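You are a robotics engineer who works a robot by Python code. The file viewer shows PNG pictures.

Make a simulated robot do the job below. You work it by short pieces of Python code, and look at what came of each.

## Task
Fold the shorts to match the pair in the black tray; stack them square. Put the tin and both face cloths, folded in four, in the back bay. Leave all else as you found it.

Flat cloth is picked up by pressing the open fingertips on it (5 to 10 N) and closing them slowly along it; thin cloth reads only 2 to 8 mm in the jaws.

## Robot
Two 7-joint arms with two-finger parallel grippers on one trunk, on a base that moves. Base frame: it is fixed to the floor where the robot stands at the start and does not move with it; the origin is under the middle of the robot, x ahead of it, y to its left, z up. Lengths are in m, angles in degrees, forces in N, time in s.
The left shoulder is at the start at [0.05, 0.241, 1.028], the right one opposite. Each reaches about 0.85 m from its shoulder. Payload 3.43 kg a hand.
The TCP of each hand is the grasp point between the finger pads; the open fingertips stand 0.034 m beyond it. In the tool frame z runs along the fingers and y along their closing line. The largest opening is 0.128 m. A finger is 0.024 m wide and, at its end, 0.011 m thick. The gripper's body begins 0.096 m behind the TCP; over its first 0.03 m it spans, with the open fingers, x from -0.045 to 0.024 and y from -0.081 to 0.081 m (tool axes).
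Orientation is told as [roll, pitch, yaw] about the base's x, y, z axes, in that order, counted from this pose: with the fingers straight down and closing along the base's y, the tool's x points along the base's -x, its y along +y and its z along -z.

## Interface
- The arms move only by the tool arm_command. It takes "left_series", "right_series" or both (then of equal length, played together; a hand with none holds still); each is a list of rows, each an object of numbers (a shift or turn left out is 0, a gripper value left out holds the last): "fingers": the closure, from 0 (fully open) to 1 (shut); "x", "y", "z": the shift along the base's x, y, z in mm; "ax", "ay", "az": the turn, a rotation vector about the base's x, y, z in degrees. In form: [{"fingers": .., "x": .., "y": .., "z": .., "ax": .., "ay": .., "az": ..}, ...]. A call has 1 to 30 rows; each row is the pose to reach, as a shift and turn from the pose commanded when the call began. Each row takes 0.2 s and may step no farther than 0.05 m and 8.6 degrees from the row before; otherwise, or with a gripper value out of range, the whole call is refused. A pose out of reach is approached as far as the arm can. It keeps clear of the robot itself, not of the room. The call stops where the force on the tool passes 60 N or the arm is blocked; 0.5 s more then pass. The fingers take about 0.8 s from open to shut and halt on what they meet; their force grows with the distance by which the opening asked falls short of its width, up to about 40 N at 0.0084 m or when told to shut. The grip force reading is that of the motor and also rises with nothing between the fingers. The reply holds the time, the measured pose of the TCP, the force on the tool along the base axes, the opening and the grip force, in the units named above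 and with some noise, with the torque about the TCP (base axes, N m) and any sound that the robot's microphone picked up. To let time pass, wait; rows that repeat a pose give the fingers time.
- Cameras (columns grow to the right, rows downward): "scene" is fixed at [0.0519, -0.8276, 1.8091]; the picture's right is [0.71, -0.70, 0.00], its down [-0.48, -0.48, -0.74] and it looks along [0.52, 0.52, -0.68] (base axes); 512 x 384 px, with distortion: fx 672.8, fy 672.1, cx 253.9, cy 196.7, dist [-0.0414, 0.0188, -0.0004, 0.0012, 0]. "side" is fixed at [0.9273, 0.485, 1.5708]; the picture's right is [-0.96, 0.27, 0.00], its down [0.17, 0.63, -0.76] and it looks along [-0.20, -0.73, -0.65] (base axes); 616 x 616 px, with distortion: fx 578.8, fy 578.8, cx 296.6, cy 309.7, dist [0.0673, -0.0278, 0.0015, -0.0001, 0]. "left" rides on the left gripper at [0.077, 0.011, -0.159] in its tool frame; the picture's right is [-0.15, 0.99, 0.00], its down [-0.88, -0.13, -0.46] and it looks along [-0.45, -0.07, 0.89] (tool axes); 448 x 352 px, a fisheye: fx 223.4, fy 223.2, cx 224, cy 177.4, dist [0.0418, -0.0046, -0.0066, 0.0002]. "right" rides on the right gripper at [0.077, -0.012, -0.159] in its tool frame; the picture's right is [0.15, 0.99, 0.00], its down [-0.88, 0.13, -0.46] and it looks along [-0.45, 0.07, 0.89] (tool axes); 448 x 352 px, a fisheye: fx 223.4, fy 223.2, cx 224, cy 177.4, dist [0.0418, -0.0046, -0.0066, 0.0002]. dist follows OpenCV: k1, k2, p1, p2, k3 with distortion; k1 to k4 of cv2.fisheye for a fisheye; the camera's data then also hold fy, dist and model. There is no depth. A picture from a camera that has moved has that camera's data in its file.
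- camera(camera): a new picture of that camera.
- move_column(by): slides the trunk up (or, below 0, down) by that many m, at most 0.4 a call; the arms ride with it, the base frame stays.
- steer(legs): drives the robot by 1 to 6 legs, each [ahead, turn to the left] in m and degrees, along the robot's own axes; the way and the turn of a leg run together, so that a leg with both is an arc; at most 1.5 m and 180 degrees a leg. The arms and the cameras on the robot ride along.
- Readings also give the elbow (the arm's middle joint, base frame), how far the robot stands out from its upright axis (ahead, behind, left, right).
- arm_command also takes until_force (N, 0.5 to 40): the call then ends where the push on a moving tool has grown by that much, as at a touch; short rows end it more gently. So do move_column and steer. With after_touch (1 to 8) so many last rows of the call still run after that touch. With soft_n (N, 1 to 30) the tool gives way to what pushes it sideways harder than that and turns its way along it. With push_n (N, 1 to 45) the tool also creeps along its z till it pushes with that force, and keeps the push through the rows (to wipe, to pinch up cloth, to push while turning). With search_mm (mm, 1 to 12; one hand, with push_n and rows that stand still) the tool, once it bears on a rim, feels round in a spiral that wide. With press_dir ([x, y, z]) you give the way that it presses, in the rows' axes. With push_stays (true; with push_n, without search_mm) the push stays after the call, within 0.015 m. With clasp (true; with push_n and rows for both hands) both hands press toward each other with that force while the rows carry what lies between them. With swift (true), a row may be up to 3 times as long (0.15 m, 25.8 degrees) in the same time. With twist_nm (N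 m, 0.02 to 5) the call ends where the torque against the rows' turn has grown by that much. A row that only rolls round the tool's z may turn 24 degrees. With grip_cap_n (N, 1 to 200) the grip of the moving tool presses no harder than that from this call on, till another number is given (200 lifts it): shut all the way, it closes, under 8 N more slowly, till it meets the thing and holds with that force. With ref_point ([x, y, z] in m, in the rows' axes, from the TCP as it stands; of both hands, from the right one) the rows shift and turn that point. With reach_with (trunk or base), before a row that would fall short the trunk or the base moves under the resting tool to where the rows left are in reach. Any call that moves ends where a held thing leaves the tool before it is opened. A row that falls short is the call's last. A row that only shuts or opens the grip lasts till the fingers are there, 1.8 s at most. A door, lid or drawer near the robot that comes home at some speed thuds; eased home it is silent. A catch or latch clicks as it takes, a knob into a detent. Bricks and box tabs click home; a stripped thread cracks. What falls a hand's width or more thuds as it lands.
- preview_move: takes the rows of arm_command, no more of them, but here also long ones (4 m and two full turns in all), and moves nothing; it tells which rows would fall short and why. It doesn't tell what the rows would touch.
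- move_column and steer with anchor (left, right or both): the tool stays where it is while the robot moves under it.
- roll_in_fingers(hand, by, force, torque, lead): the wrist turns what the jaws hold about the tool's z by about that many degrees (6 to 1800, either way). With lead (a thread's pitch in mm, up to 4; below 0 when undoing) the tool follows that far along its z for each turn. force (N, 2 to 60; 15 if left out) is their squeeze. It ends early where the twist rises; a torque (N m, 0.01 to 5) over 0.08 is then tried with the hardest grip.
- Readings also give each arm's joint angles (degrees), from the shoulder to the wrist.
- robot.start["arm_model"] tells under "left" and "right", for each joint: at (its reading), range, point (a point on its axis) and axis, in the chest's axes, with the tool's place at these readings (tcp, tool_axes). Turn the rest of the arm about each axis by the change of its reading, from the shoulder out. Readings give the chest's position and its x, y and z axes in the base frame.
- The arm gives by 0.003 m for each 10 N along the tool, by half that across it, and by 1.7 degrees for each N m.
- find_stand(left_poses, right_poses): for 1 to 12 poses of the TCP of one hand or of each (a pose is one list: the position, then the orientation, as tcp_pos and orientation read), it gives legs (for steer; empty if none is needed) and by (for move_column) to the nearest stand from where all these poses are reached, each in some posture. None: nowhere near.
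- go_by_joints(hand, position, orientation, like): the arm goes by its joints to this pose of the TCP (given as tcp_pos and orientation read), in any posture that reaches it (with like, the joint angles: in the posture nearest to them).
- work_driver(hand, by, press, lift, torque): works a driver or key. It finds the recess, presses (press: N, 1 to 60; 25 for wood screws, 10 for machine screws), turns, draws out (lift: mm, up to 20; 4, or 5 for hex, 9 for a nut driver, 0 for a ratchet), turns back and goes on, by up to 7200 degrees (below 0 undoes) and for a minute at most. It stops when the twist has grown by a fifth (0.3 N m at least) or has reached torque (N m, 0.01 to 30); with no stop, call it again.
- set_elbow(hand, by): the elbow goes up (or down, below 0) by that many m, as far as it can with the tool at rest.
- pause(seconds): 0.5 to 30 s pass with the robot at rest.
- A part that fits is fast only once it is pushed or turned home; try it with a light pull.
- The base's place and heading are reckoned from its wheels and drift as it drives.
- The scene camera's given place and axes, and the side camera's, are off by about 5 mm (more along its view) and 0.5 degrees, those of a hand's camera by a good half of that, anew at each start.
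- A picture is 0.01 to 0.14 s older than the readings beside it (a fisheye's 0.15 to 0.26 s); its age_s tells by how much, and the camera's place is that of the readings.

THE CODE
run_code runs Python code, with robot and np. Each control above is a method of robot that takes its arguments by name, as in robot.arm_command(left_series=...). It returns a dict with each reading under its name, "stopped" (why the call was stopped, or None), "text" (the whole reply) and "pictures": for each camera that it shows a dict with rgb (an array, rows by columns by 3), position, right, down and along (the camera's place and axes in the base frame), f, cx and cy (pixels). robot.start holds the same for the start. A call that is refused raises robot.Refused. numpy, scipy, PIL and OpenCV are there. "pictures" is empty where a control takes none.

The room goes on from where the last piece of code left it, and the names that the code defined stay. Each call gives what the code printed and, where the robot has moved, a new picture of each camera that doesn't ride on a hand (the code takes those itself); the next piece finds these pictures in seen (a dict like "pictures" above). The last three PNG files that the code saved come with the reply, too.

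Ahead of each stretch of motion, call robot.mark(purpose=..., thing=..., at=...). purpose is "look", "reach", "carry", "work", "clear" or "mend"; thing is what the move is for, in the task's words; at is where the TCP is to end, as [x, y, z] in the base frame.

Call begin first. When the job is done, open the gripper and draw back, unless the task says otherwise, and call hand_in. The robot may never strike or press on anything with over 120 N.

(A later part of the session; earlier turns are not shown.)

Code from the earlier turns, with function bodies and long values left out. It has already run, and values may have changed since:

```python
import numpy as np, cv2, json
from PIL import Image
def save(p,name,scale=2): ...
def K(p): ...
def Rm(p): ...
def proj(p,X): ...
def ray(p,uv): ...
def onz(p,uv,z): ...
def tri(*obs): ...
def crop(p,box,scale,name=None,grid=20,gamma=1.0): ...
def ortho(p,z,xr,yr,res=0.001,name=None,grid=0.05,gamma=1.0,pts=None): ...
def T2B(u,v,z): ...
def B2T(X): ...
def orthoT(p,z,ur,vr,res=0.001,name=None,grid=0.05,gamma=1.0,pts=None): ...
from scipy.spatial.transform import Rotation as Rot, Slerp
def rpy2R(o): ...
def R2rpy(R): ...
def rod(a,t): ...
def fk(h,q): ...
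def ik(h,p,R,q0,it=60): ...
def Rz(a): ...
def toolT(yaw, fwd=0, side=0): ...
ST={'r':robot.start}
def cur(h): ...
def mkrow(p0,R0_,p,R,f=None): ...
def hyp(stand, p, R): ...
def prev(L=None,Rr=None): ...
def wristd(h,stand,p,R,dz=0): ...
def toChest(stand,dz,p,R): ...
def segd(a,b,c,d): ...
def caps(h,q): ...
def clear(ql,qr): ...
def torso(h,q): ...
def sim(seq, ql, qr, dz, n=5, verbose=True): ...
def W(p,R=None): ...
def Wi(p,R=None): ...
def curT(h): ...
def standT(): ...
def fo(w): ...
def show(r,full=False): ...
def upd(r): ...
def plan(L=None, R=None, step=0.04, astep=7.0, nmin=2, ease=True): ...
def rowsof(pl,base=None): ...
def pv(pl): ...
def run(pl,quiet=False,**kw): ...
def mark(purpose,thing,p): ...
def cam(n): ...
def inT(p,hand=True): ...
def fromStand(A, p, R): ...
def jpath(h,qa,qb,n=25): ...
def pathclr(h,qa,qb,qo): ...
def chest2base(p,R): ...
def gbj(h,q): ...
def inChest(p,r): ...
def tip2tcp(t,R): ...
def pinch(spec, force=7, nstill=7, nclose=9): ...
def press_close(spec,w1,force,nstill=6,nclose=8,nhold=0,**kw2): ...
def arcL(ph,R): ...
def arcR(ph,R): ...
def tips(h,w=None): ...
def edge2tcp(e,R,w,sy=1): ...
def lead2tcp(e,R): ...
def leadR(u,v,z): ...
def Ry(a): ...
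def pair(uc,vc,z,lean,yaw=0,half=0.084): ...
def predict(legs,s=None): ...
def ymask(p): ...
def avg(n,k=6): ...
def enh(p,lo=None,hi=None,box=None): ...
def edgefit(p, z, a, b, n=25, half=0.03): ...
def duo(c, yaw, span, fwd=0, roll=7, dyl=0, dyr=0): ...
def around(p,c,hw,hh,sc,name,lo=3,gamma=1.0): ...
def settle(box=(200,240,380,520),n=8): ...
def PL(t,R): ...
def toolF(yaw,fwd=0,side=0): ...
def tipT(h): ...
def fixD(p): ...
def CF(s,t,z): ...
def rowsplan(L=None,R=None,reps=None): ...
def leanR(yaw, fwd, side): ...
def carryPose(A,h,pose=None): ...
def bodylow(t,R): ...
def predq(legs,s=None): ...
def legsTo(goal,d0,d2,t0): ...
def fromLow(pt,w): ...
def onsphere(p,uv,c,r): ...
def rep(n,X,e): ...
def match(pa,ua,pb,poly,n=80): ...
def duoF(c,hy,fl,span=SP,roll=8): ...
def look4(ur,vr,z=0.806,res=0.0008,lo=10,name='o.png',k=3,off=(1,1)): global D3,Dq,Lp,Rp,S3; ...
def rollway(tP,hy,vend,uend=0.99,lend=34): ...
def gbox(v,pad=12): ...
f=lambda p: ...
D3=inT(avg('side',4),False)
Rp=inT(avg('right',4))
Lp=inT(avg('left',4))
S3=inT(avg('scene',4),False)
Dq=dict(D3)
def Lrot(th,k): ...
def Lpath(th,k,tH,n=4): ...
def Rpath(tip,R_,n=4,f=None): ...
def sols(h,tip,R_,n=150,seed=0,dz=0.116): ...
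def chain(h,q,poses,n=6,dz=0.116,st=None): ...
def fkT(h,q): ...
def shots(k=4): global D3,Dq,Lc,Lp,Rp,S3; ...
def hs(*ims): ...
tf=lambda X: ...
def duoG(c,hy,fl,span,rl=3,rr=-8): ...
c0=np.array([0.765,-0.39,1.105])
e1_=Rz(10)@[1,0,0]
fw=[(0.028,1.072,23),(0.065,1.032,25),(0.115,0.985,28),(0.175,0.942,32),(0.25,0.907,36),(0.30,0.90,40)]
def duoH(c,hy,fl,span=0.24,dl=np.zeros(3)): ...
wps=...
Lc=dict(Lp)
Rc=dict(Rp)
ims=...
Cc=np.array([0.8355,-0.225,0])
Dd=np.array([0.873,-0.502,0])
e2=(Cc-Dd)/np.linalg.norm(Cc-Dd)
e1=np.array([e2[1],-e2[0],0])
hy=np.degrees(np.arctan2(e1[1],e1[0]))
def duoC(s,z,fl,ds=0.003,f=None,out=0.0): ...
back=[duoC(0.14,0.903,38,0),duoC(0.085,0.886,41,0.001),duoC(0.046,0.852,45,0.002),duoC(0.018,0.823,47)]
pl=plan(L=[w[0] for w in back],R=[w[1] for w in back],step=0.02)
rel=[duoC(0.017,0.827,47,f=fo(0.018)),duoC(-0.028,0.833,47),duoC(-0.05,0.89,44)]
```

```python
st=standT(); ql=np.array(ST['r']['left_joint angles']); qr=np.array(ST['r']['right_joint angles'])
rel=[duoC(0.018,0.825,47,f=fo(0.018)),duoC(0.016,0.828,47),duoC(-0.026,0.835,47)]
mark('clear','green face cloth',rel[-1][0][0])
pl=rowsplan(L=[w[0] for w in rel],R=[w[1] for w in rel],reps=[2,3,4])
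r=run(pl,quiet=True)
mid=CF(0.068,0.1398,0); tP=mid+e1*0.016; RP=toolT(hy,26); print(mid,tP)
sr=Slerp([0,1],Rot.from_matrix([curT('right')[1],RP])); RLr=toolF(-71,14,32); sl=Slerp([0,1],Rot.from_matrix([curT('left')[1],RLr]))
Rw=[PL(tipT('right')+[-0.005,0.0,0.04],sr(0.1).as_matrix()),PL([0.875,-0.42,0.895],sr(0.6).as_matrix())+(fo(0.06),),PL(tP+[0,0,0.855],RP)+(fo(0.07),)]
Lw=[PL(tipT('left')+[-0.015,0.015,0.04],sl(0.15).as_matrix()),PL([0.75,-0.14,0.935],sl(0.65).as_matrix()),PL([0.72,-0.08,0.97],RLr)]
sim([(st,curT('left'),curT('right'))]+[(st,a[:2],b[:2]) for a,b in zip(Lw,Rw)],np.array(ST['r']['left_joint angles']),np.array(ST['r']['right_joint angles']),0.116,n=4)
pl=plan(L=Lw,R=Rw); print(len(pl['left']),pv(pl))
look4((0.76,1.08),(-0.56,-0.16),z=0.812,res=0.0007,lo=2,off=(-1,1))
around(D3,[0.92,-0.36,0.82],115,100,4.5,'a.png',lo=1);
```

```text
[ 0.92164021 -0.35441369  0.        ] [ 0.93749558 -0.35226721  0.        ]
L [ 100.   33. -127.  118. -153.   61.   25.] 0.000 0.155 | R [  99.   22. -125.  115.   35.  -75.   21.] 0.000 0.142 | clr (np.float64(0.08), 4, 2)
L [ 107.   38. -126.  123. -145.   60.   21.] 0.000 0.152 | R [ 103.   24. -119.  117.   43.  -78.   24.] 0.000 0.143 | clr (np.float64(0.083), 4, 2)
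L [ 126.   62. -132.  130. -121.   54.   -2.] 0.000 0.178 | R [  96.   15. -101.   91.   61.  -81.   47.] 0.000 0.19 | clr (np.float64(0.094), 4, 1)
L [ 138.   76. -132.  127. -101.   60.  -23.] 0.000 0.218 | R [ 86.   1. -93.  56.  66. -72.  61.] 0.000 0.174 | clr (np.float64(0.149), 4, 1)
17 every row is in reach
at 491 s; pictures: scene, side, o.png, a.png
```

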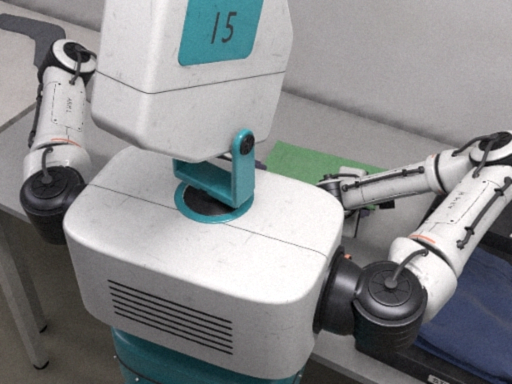

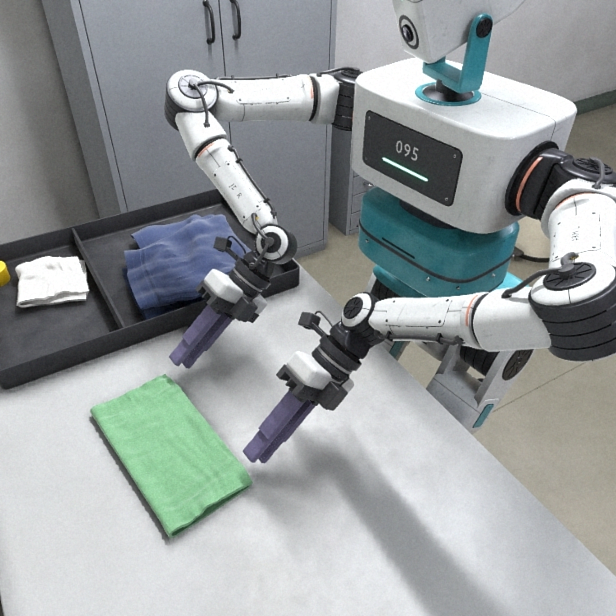

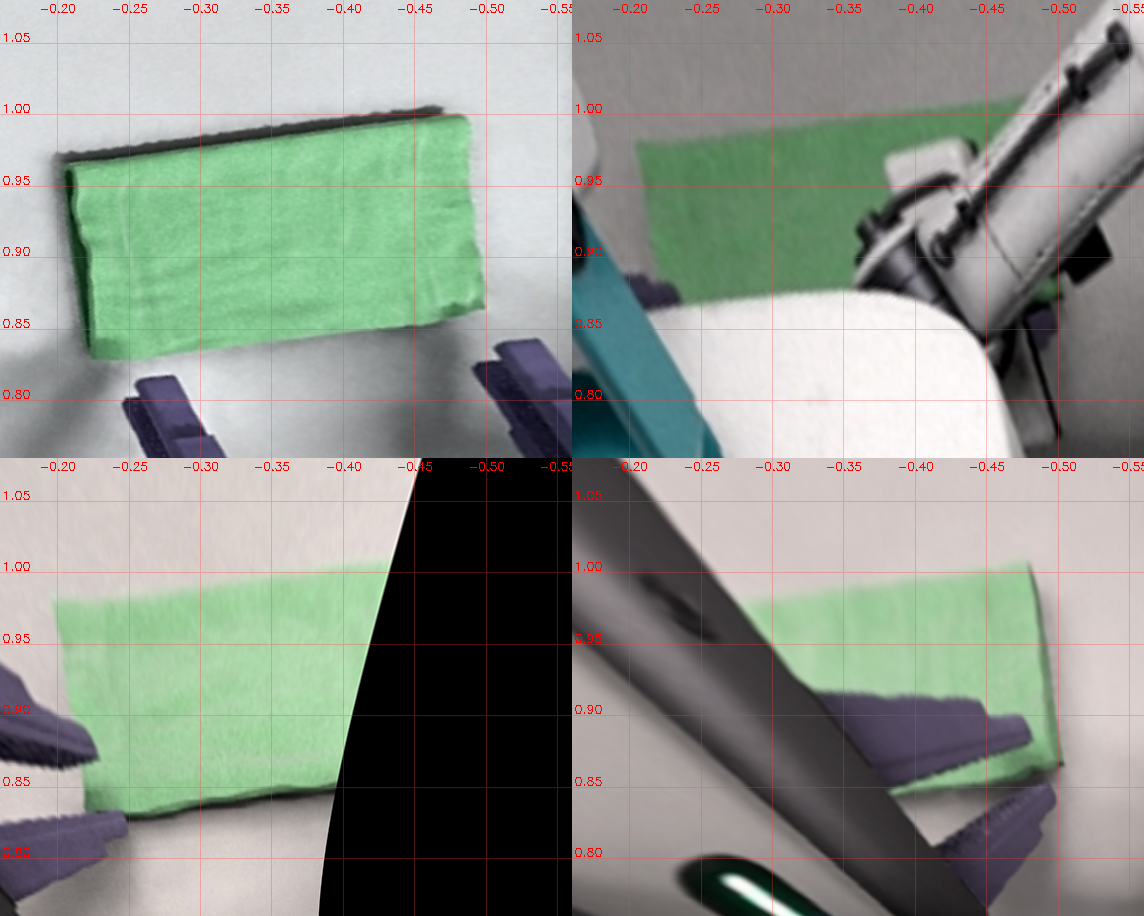

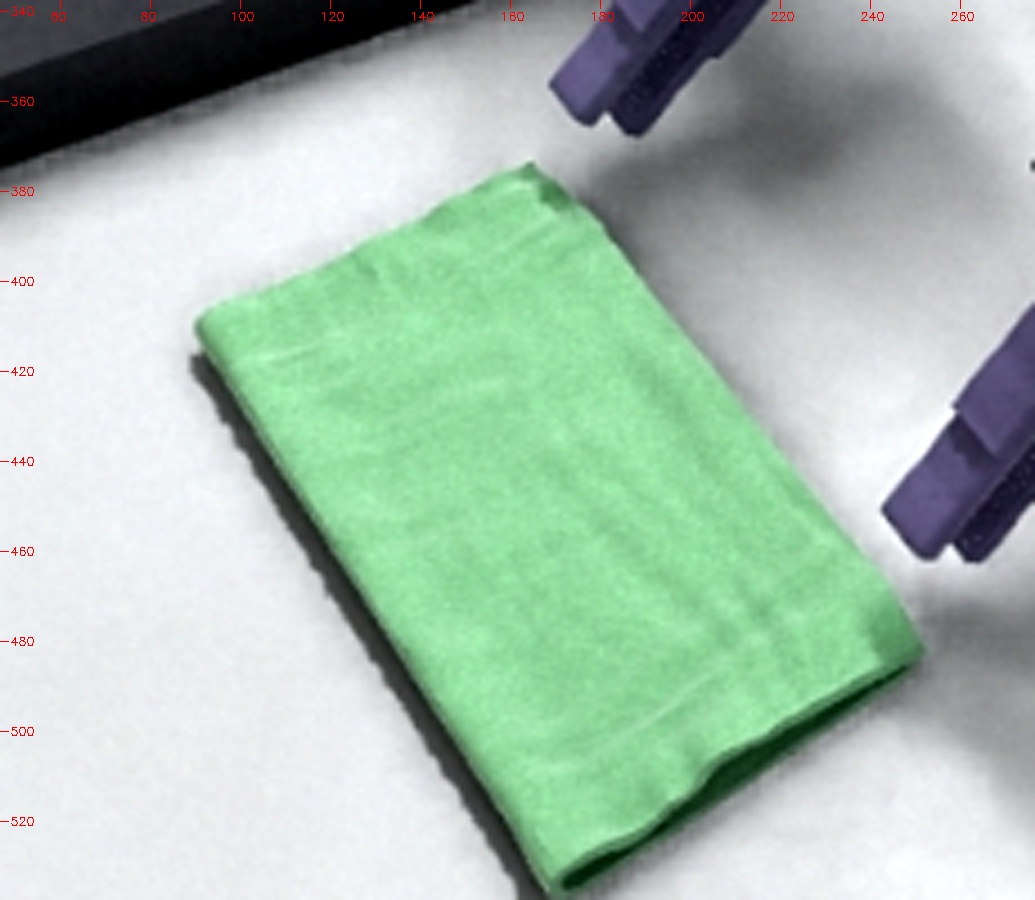

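```python
tP=np.array([0.9338,-0.3555,0]); Rw[-1]=PL(tP+[-0.002,0,0.85],RP)+(fo(0.07),)
Rw2=Rw+[PL(tP+[0,0,0.822],RP)]; Lw2=Lw+[PL([0.715,-0.075,0.975],RLr)]
mark('reach','green face cloth',Rw2[-1][0])
pl=plan(L=Lw2,R=Rw2); print(pv(pl))
r=run(pl)
mark('work','green face cloth',tip2tcp(tP+[0,0,0.81],RP))
r=press_close({'right':[0,0,0]},0.0,10.5,nstill=6,nclose=17,nhold=3)
print(tipT('right'))
look4((0.76,1.08),(-0.56,-0.16),z=0.812,res=0.0007,lo=2,off=(-1,1))
around(D3,[0.92,-0.36,0.82],115,100,4.5,'a.png',lo=1);
```

```text
every row is in reach
left tcpT [ 0.6962 -0.0738  1.0027] dir [ 0.57 -0.03 -0.82] cl [-0.76 -0.39 -0.52] F [2.4, -0.8, -1.0] w 0.0178 g 0.1 q [126.0, 80.6, -117.3, 127.1, -101.1, 64.7, -26.7]
right tcpT [ 0.9196 -0.3569  0.8522] dir [ 0.44  0.06 -0.9 ] cl [-0.13  0.99  0.  ] F [-0.1, 0.1, 0.2] w 0.07 g 0.0 q [82.9, 1.9, -94.1, 57.7, 63.1, -69.3, 63.3]
t 495.5 stand (np.float64(0.2812), np.float64(-0.4583), np.float64(8.8)) chest [0.4003, -0.3742, 1.1437]
  | left joints allow a turn about the tool's z of: [140.0, -190.0]
  | right joints allow a turn about the tool's z of: [130.0, -240.0]
left tcpT [ 0.6954 -0.0741  1.0029] dir [ 0.57 -0.03 -0.82] cl [-0.76 -0.39 -0.52] F [2.6, -0.9, -0.8] w 0.0178 g 0.0 q [126.0, 80.5, -117.3, 127.1, -101.1, 64.7, -26.6]
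right tcpT [ 0.9191 -0.3555  0.8404] dir [ 0.44  0.06 -0.9 ] cl [-0.13  0.99  0.  ] F [-1.0, 0.5, 10.8] w 0.0098 g 40.3 q [81.5, 1.4, -94.1, 56.6, 61.7, -68.3, 63.3]
t 501.0 stand (np.float64(0.2812), np.float64(-0.4583), np.float64(8.8)) chest [0.3995, -0.3746, 1.1437]
  | right joints allow a turn about the tool's z of: [130.0, -240.0]
[ 0.93402907 -0.35342048  0.80991965]
at 501 s; pictures: scene, side, o.png, a.png
```

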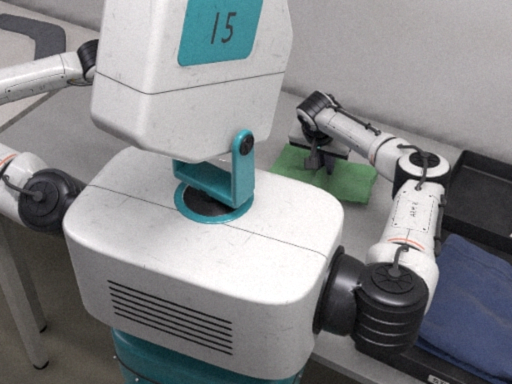

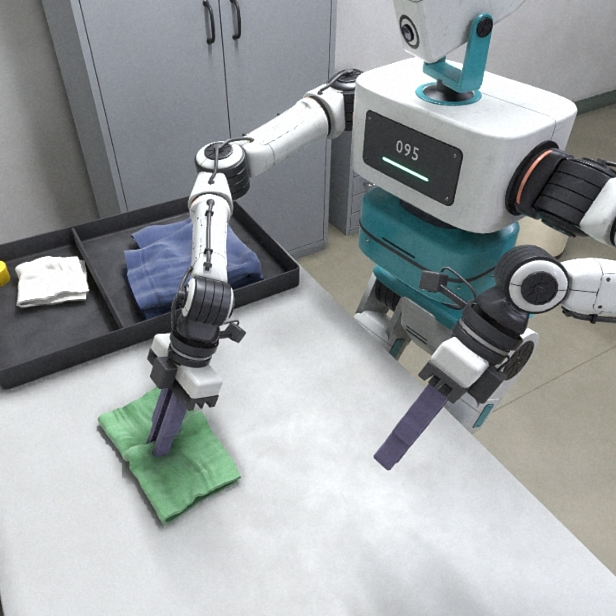

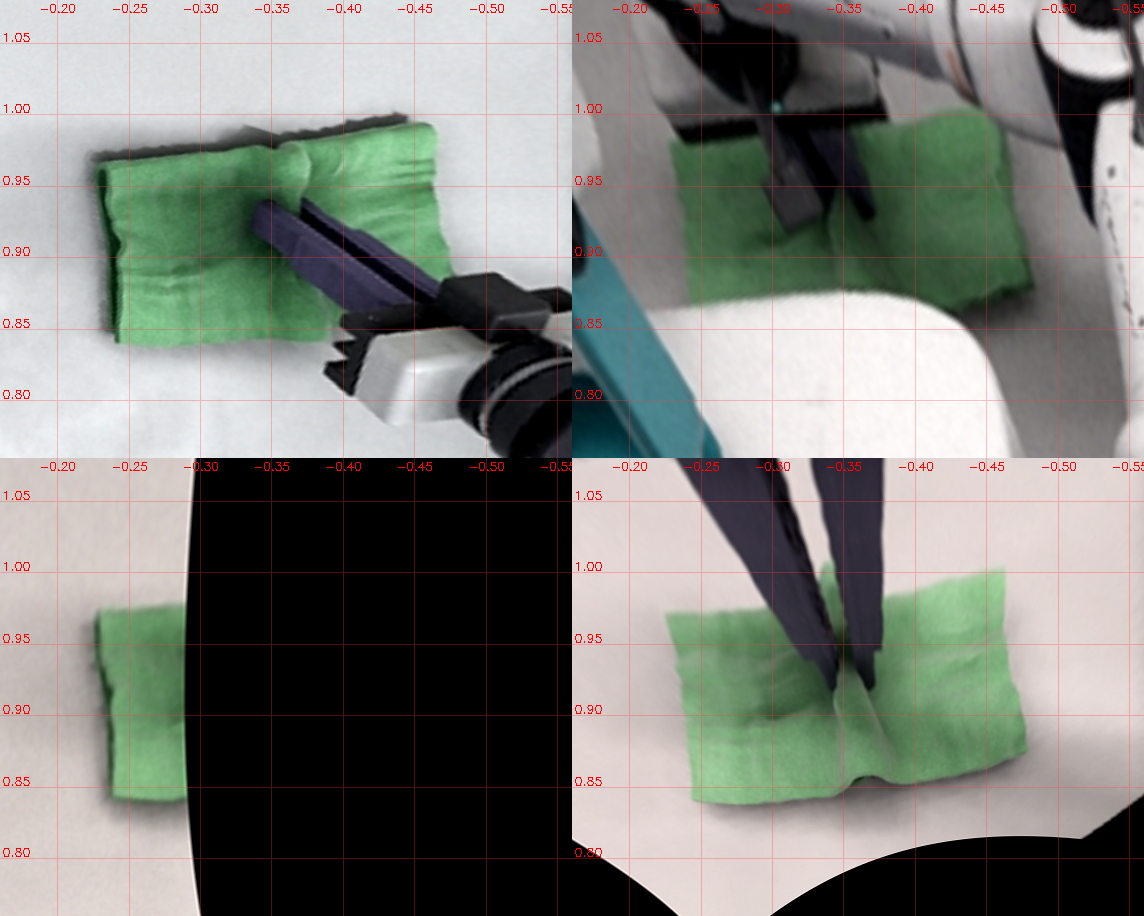

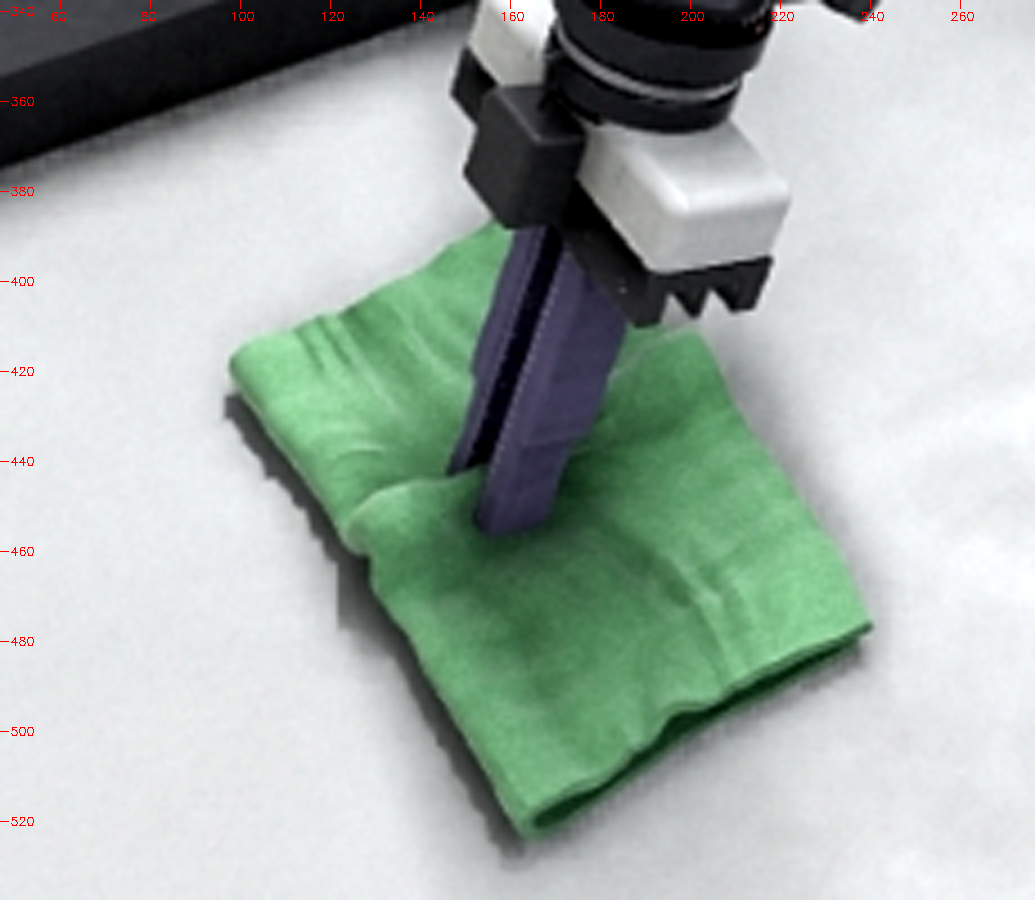

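```python
b=np.r_[tipT('right')[:2],0]; E1=Rz(hy)@[1,0,0]; E2=Rz(hy)@[0,1,0]
way=[(b-E2*0.018+[0,0,0.834],leanR(hy,26,9)),(b-E2*0.06+[0,0,0.852],leanR(hy,26,22)),(b-E2*0.12+E1*0.005+[0,0,0.858],leanR(hy+4,26,32)),
     (np.array([0.970,-0.53,0.858]),leanR(16,26,36)),(np.array([0.989,-0.578,0.868]),leanR(16,26,37)),(np.array([1.005,-0.62,0.878]),leanR(13,26,37))]
way2=[(np.array([1.015,-0.665,0.876]),leanR(8,26,37)),(np.array([1.016,-0.70,0.862]),leanR(4,26,37)),(np.array([1.013,-0.745,0.84]),leanR(0,26,37))]
for t,R_ in way+way2: print(t.round(3),bodylow(t,R_)[0][0],bodylow(t,R_)[1])
print(pv(plan(R=[PL(*w) for w in way+way2],step=0.022,astep=5)))
mark('work','green face cloth',tip2tcp(*way[-1]))
r=run(plan(R=[PL(*w) for w in way],step=0.022,astep=5))
look4((0.84,1.16),(-0.80,-0.40),z=0.825,res=0.0007,lo=2,off=(-1,1))
around(D3,[0.98,-0.57,0.83],90,80,6,'a.png',lo=1);
```

```text
[ 0.936 -0.371  0.834] (np.float64(0.872), np.float64(-0.478), np.float64(0.926)) [ 0.778 -0.424  0.951]
[ 0.942 -0.413  0.852] (np.float64(0.88), np.float64(-0.537), np.float64(0.92)) [ 0.787 -0.491  0.959]
[ 0.955 -0.472  0.858] (np.float64(0.904), np.float64(-0.61), np.float64(0.905)) [ 0.809 -0.577  0.954]
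[ 0.97  -0.53   0.858] (np.float64(0.93), np.float64(-0.675), np.float64(0.896)) [ 0.834 -0.652  0.948]
[ 0.989 -0.578  0.868] (np.float64(0.949), np.float64(-0.723), np.float64(0.904)) [ 0.854 -0.702  0.957]
[ 1.005 -0.62   0.878] (np.float64(0.957), np.float64(-0.763), np.float64(0.914)) [ 0.863 -0.737  0.967]
[ 1.015 -0.665  0.876] (np.float64(0.955), np.float64(-0.803), np.float64(0.912)) [ 0.864 -0.769  0.965]
[ 1.016 -0.7    0.862] (np.float64(0.947), np.float64(-0.834), np.float64(0.898)) [ 0.858 -0.793  0.951]
[ 1.013 -0.745  0.84 ] (np.float64(0.934), np.float64(-0.874), np.float64(0.876)) [ 0.849 -0.827  0.929]
every row is in reach
left tcpT [ 0.696  -0.074   1.0025] dir [ 0.57 -0.03 -0.82] cl [-0.76 -0.39 -0.52] F [3.0, -0.6, -0.3] w 0.0178 g 0.1 q [125.9, 80.6, -117.4, 127.1, -101.2, 64.7, -26.6]
right tcpT [ 0.994  -0.6428  0.8967] dir [ 0.3   0.63 -0.72] cl [-0.18  0.78  0.6 ] F [-2.6, 1.0, 0.8] w 0.0091 g 36.6 q [70.9, 42.6, -65.6, 51.4, 108.7, -63.2, 1.2]
t 504.9 stand (np.float64(0.2812), np.float64(-0.4583), np.float64(8.8)) chest [0.4003, -0.3743, 1.1442]
  | right joints allow a turn about the tool's z of: [170.0, -170.0]
at 505 s; pictures: scene, side, o.png, a.png
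```

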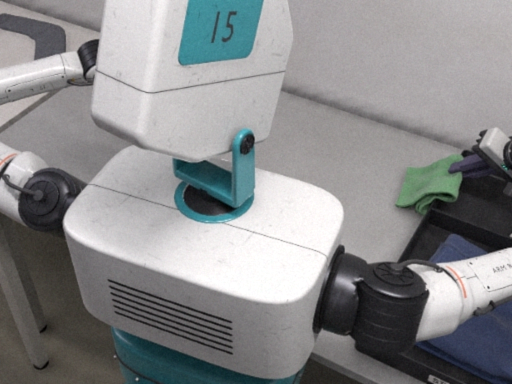

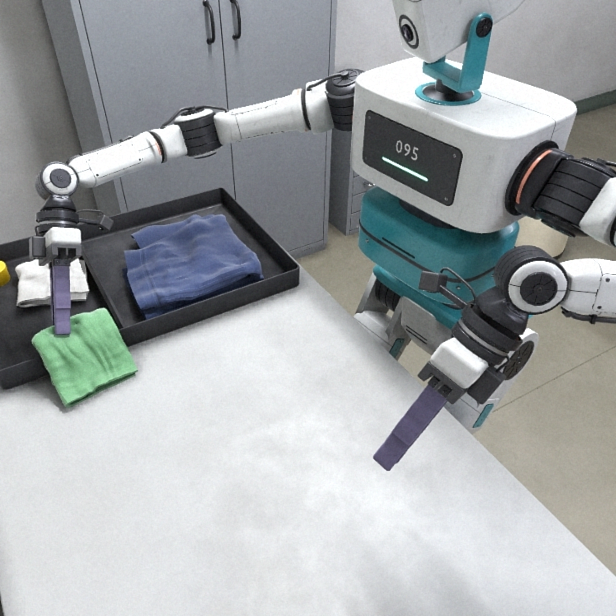

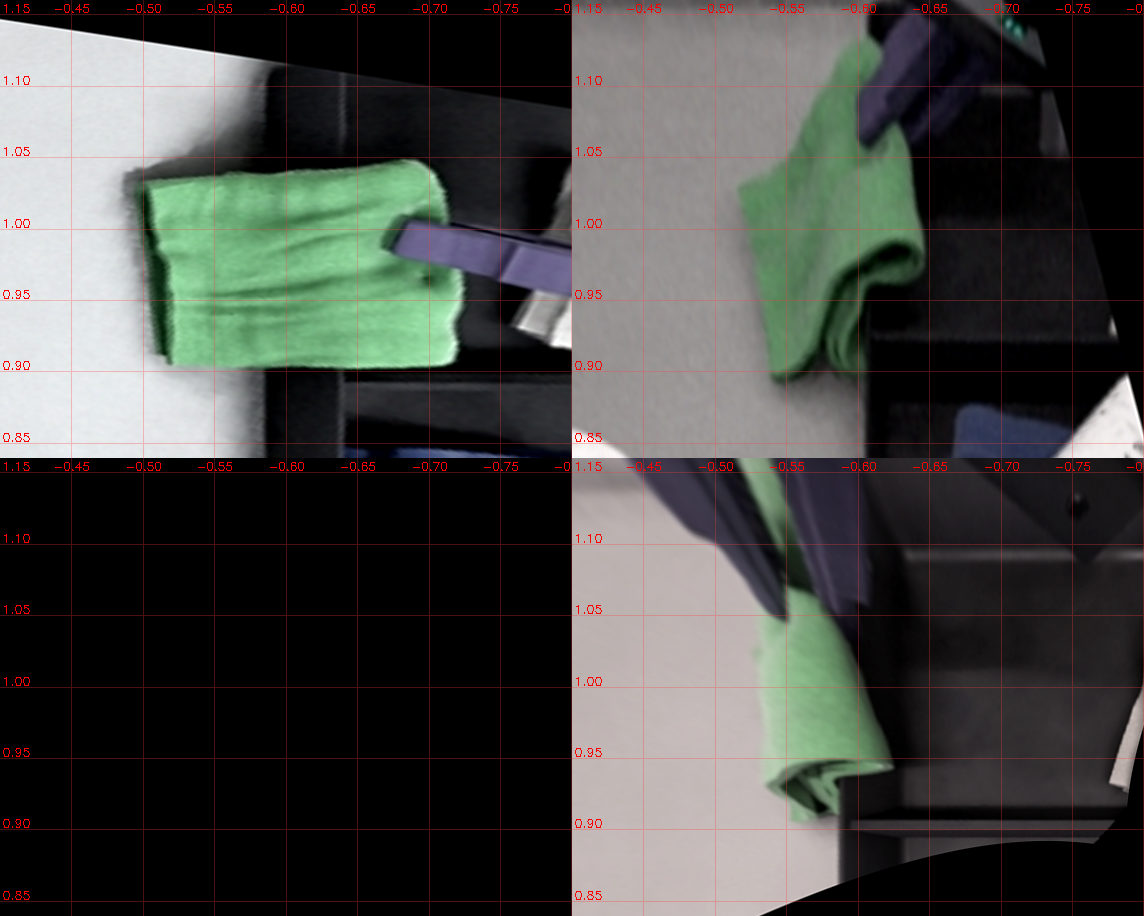

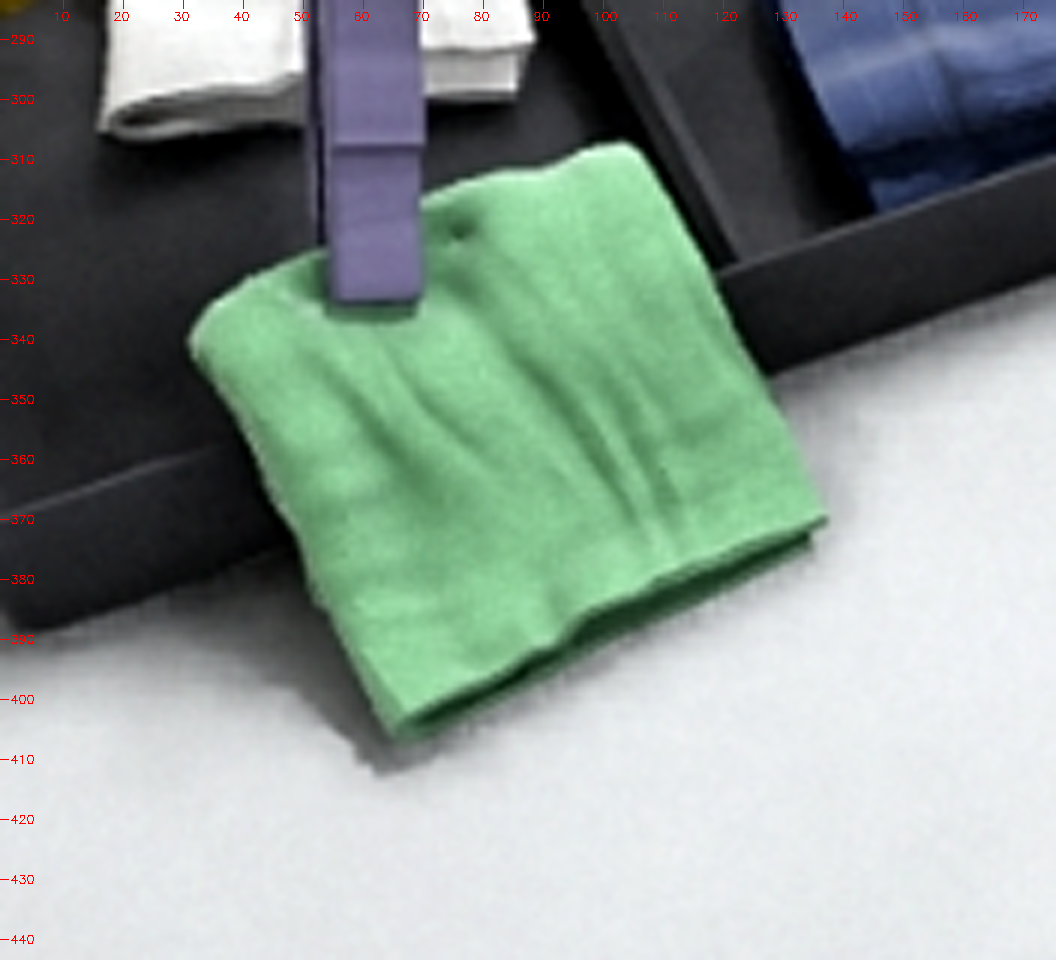

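```python
way2=[(np.array([1.016,-0.665,0.876]),leanR(8,26,37)),(np.array([1.018,-0.70,0.863]),leanR(4,26,37)),(np.array([1.016,-0.74,0.843]),leanR(0,26,37)),(np.array([1.013,-0.757,0.83]),leanR(-1,26,36))]
pl=plan(R=[PL(*w) for w in way2],step=0.016,astep=4); print(len(pl['right']),pv(pl))
mark('carry','green face cloth',tip2tcp(*way2[-1]))
r=run(pl)
look4((0.85,1.16),(-0.96,-0.56),z=0.825,res=0.0007,lo=2,off=(-1,1))
crop(enh(D3,2,box=(0,240,160,400)),(0,240,160,400),6,'a.png',grid=10);
a=crop(enh(S3,2,box=(410,140,512,250)),(410,140,512,250),7,None,grid=10); b_=crop(enh(Rp,2,box=(150,40,350,220)),(150,40,350,220),4.3,None,grid=20); Image.fromarray(hs(a,b_)).save('b.png')
```

```text
11 every row is in reach
left tcpT [ 0.6961 -0.074   1.0025] dir [ 0.57 -0.03 -0.82] cl [-0.76 -0.39 -0.52] F [3.1, -0.8, -0.2] w 0.0178 g 0.0 q [126.0, 80.5, -117.3, 127.1, -101.1, 64.7, -26.6]
right tcpT [ 0.9986 -0.7741  0.8544] dir [ 0.45  0.52 -0.73] cl [0.02 0.81 0.59] F [-0.3, 1.1, 0.7] w 0.009 g 36.5 q [64.5, 51.7, -63.6, 48.1, 111.2, -57.0, -0.8]
t 507.6 stand (np.float64(0.2812), np.float64(-0.4583), np.float64(8.8)) chest [0.4003, -0.3743, 1.1437]
  | right joints allow a turn about the tool's z of: [180.0, -170.0]
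at 508 s; pictures: scene, side, o.png, a.png, b.png
```

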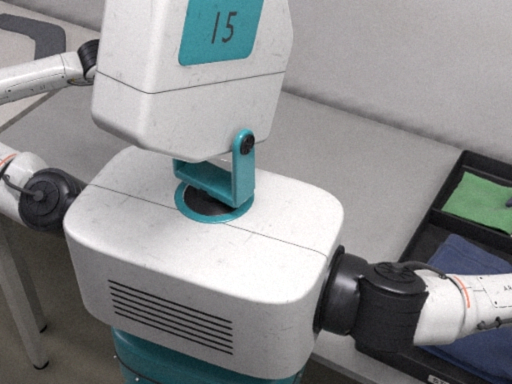

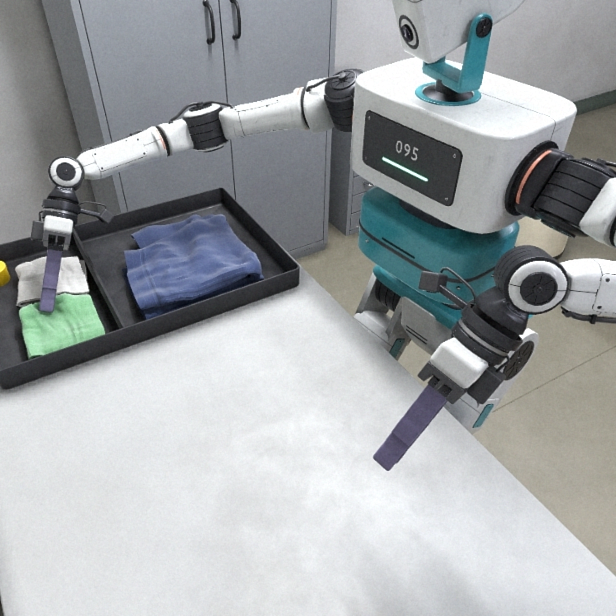

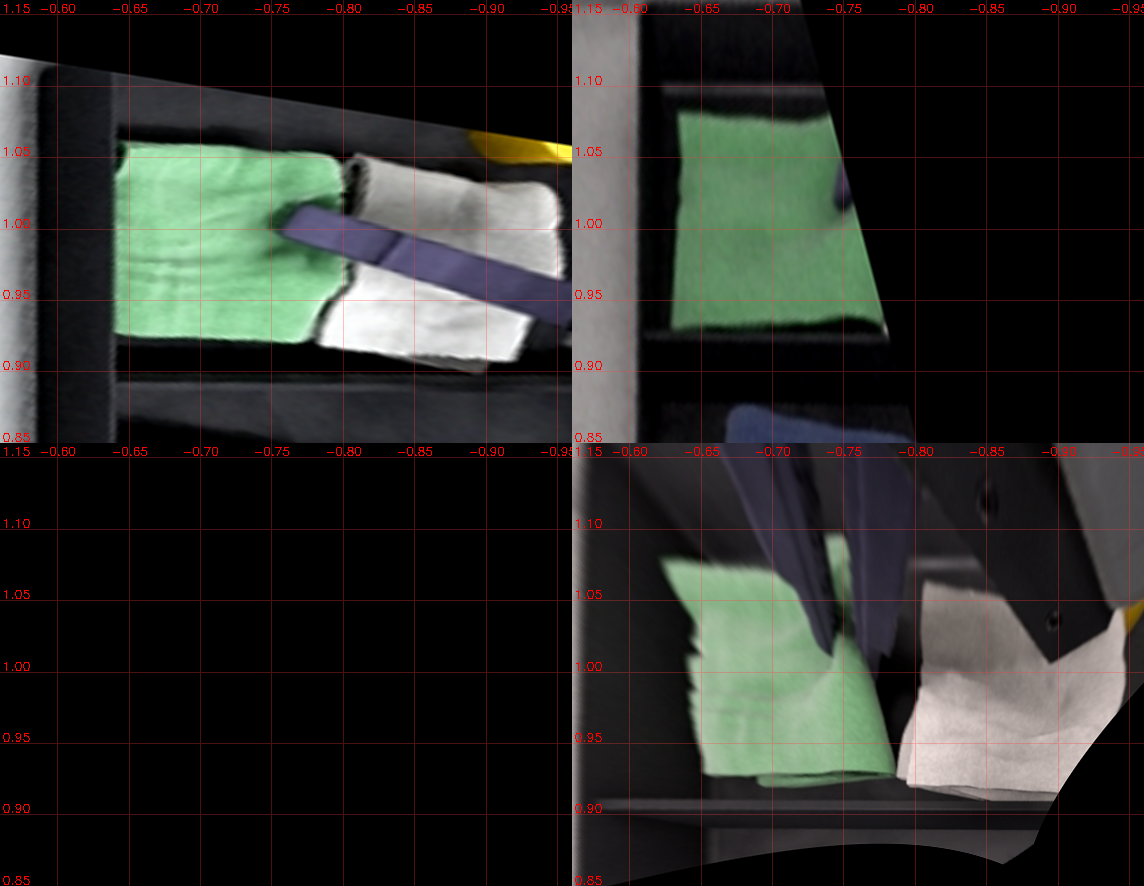

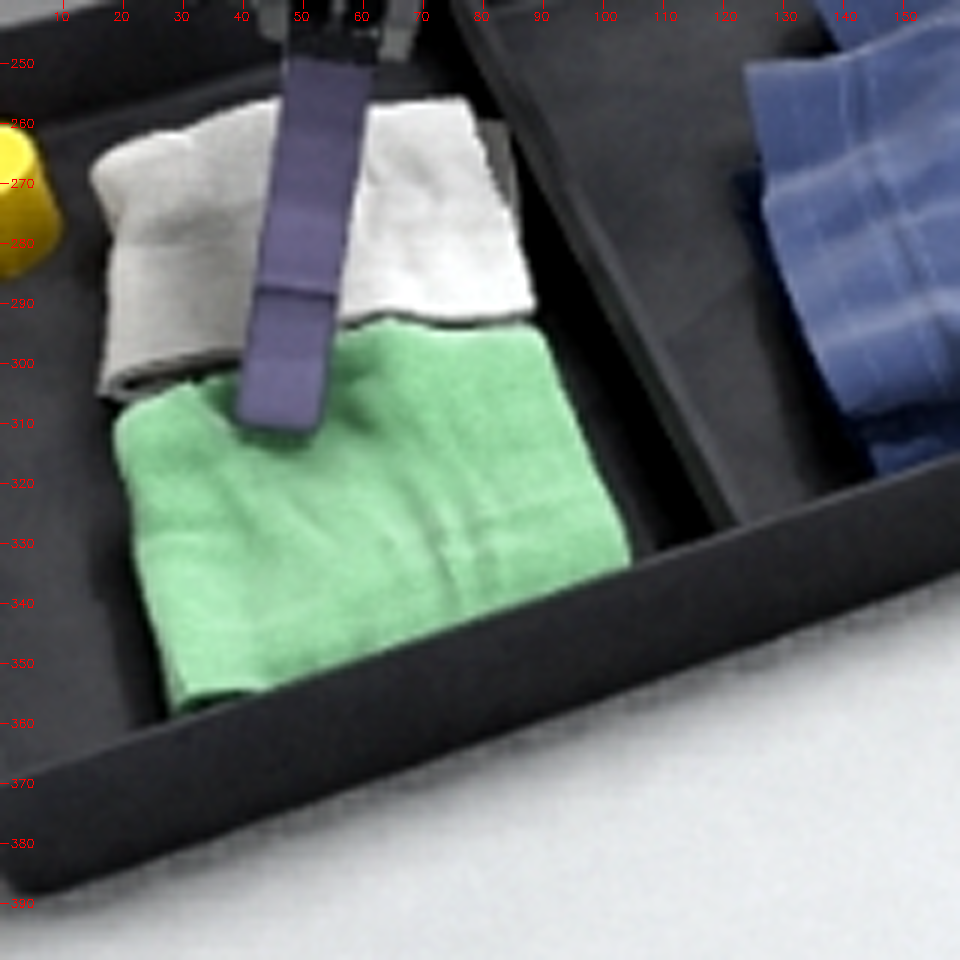

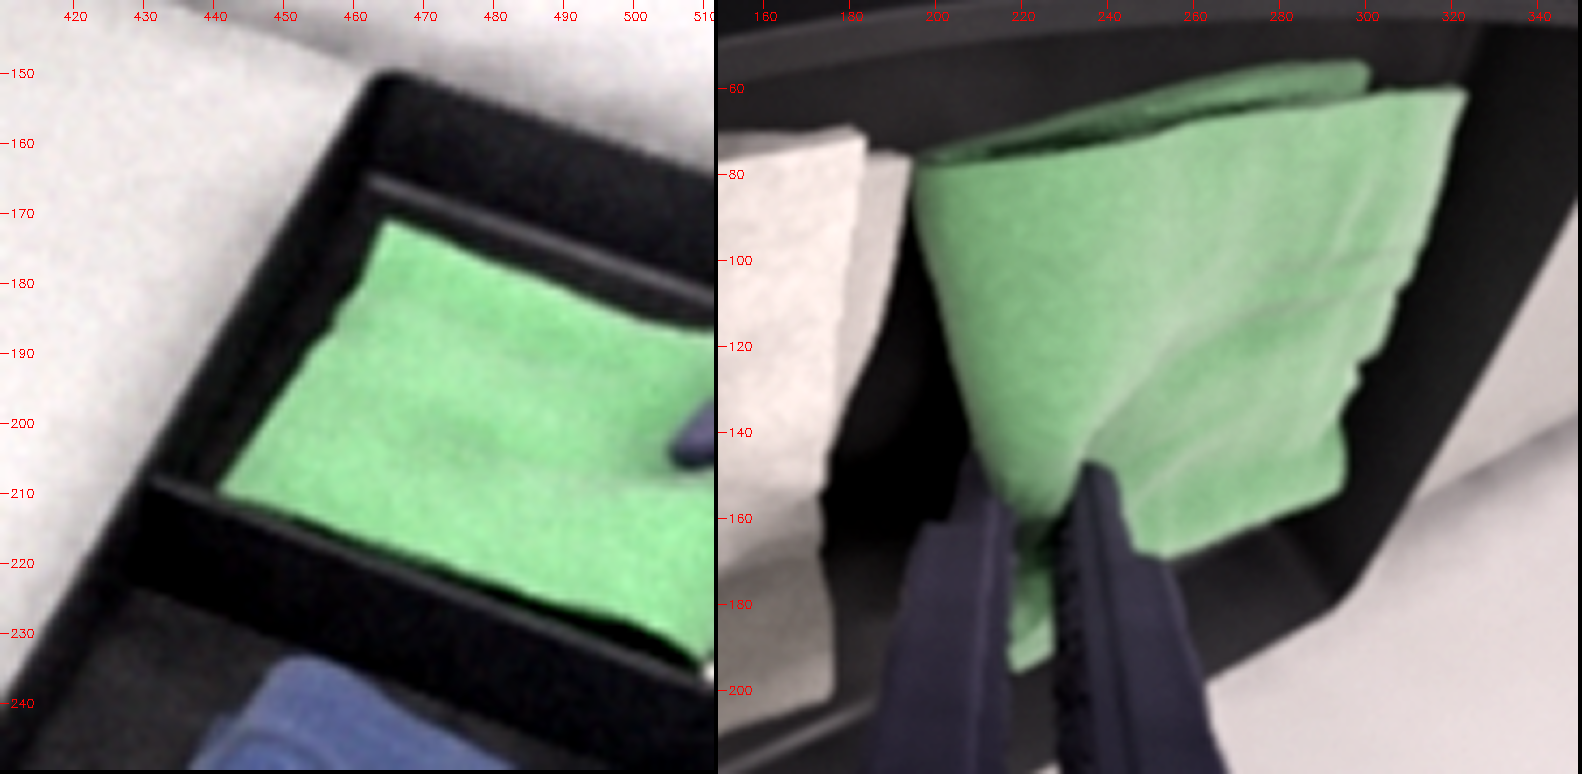

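```python
Rp=inT(avg('right',10)); Lp=inT(avg('left',6))
crop(enh(Rp,2,box=(240,40,340,100)),(240,35,340,95),12,'a.png',grid=10,gamma=0.8)
for n,uv,zs in [('low end',(300.5,56),(0.808,0.812,0.816)),('up end',(323.5,61),(0.815,0.82,0.825)),('spine',(195,78),(0.815,0.825,0.835)),('far up',(294,154),(0.82,0.83,0.84)),('white',(194.5,76),(0.81,0.815))]:
    print(n,[onz(Rp,uv,z).round(3) for z in zs])
print(Rp['position'])
print(tri((Rp,(323.5,61)),(S3,(441,210))),tri((Rp,(294,154)),(S3,(464.5,171))))
```

```text
low end [array([ 0.932, -0.667,  0.808]), array([ 0.929, -0.673,  0.812]), array([ 0.927, -0.678,  0.816])]
up end [array([ 0.935, -0.636,  0.815]), array([ 0.932, -0.644,  0.82 ]), array([ 0.929, -0.653,  0.825])]
spine [array([ 0.934, -0.781,  0.815]), array([ 0.928, -0.786,  0.825]), array([ 0.922, -0.792,  0.835])]
far up [array([ 1.088, -0.614,  0.82 ]), array([ 1.068, -0.634,  0.83 ]), array([ 1.048, -0.654,  0.84 ])]
white [array([ 0.936, -0.779,  0.81 ]), array([ 0.932, -0.782,  0.815])]
[ 0.85838595 -0.84473327  0.9362    ]
(array([ 0.93891165, -0.62901862,  0.813433  ]), [0.0026, 0.0026]) (array([ 1.06898398, -0.63478294,  0.83171828]), [0.0021, 0.0021])
at 508 s; pictures: a.png
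```

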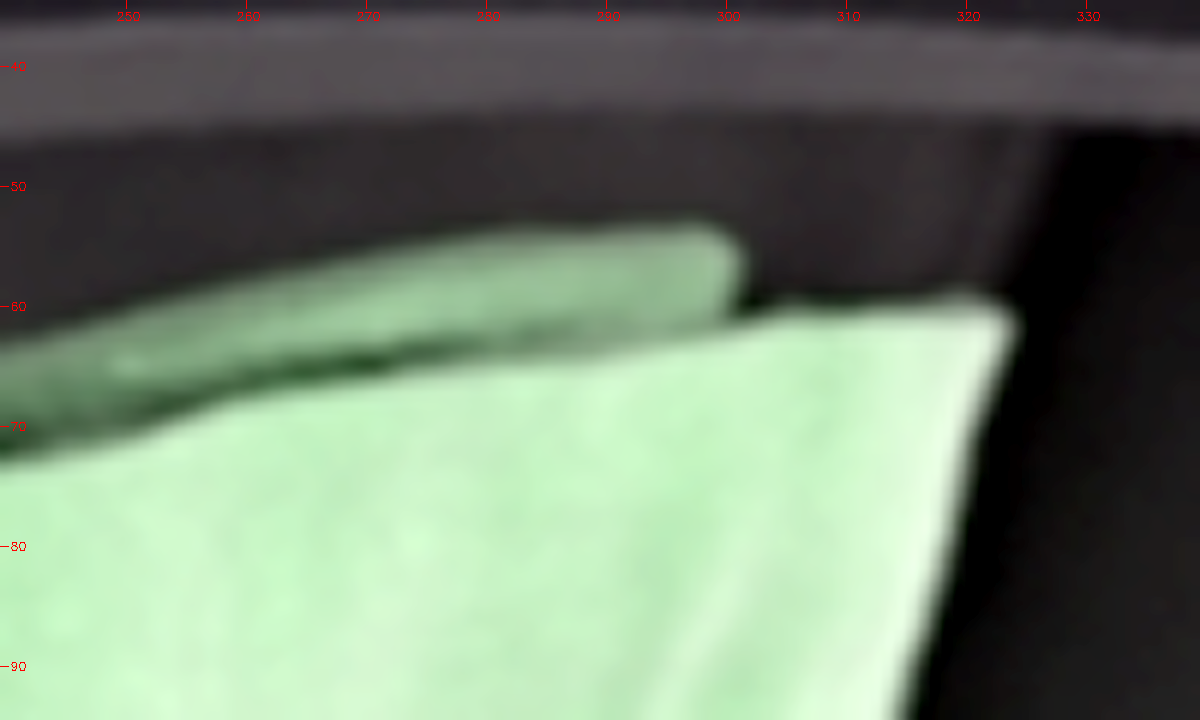

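```python
w1=[(np.array([1.012,-0.745,0.853]),leanR(-1,25,34)),(np.array([1.008,-0.712,0.878]),leanR(-1,24,30))]
pl=plan(R=[PL(*w) for w in w1],step=0.012,astep=3); print(len(pl['right']),pv(pl))
mark('mend','green face cloth',tip2tcp(*w1[-1]))
r=run(pl)
def lookbay():
    global D3,S3,Rp
    D3=inT(avg('side',4),False); S3=inT(avg('scene',6),False); Rp=inT(avg('right',6))
    crop(enh(D3,2,box=(0,240,160,400)),(0,250,140,380),6,'a.png',grid=10)
    a=crop(enh(S3,2,box=(410,130,512,250)),(410,130,512,245),8,None,grid=10,gamma=0.7); b_=crop(enh(Rp,2,box=(160,30,340,220)),(160,30,340,210),5.1,None,grid=10,gamma=0.8); Image.fromarray(hs(a,b_)).save('b.png')
lookbay()
```

```text
8 every row is in reach
left tcpT [ 0.6961 -0.074   1.0024] dir [ 0.57 -0.03 -0.82] cl [-0.76 -0.39 -0.51] F [3.0, -0.5, -0.1] w 0.0178 g 0.0 q [126.0, 80.5, -117.3, 127.1, -101.1, 64.7, -26.6]
right tcpT [ 0.9937 -0.7277  0.9051] dir [ 0.41  0.45 -0.79] cl [0.02 0.86 0.5 ] F [-0.5, -0.6, 0.5] w 0.009 g 37.3 q [72.5, 52.4, -68.3, 60.4, 99.5, -60.4, 16.5]
t 509.5 stand (np.float64(0.2812), np.float64(-0.4583), np.float64(8.8)) chest [0.4003, -0.3743, 1.1437]
  | right joints allow a turn about the tool's z of: [150.0, -190.0]
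at 510 s; pictures: scene, side, a.png, b.png
```

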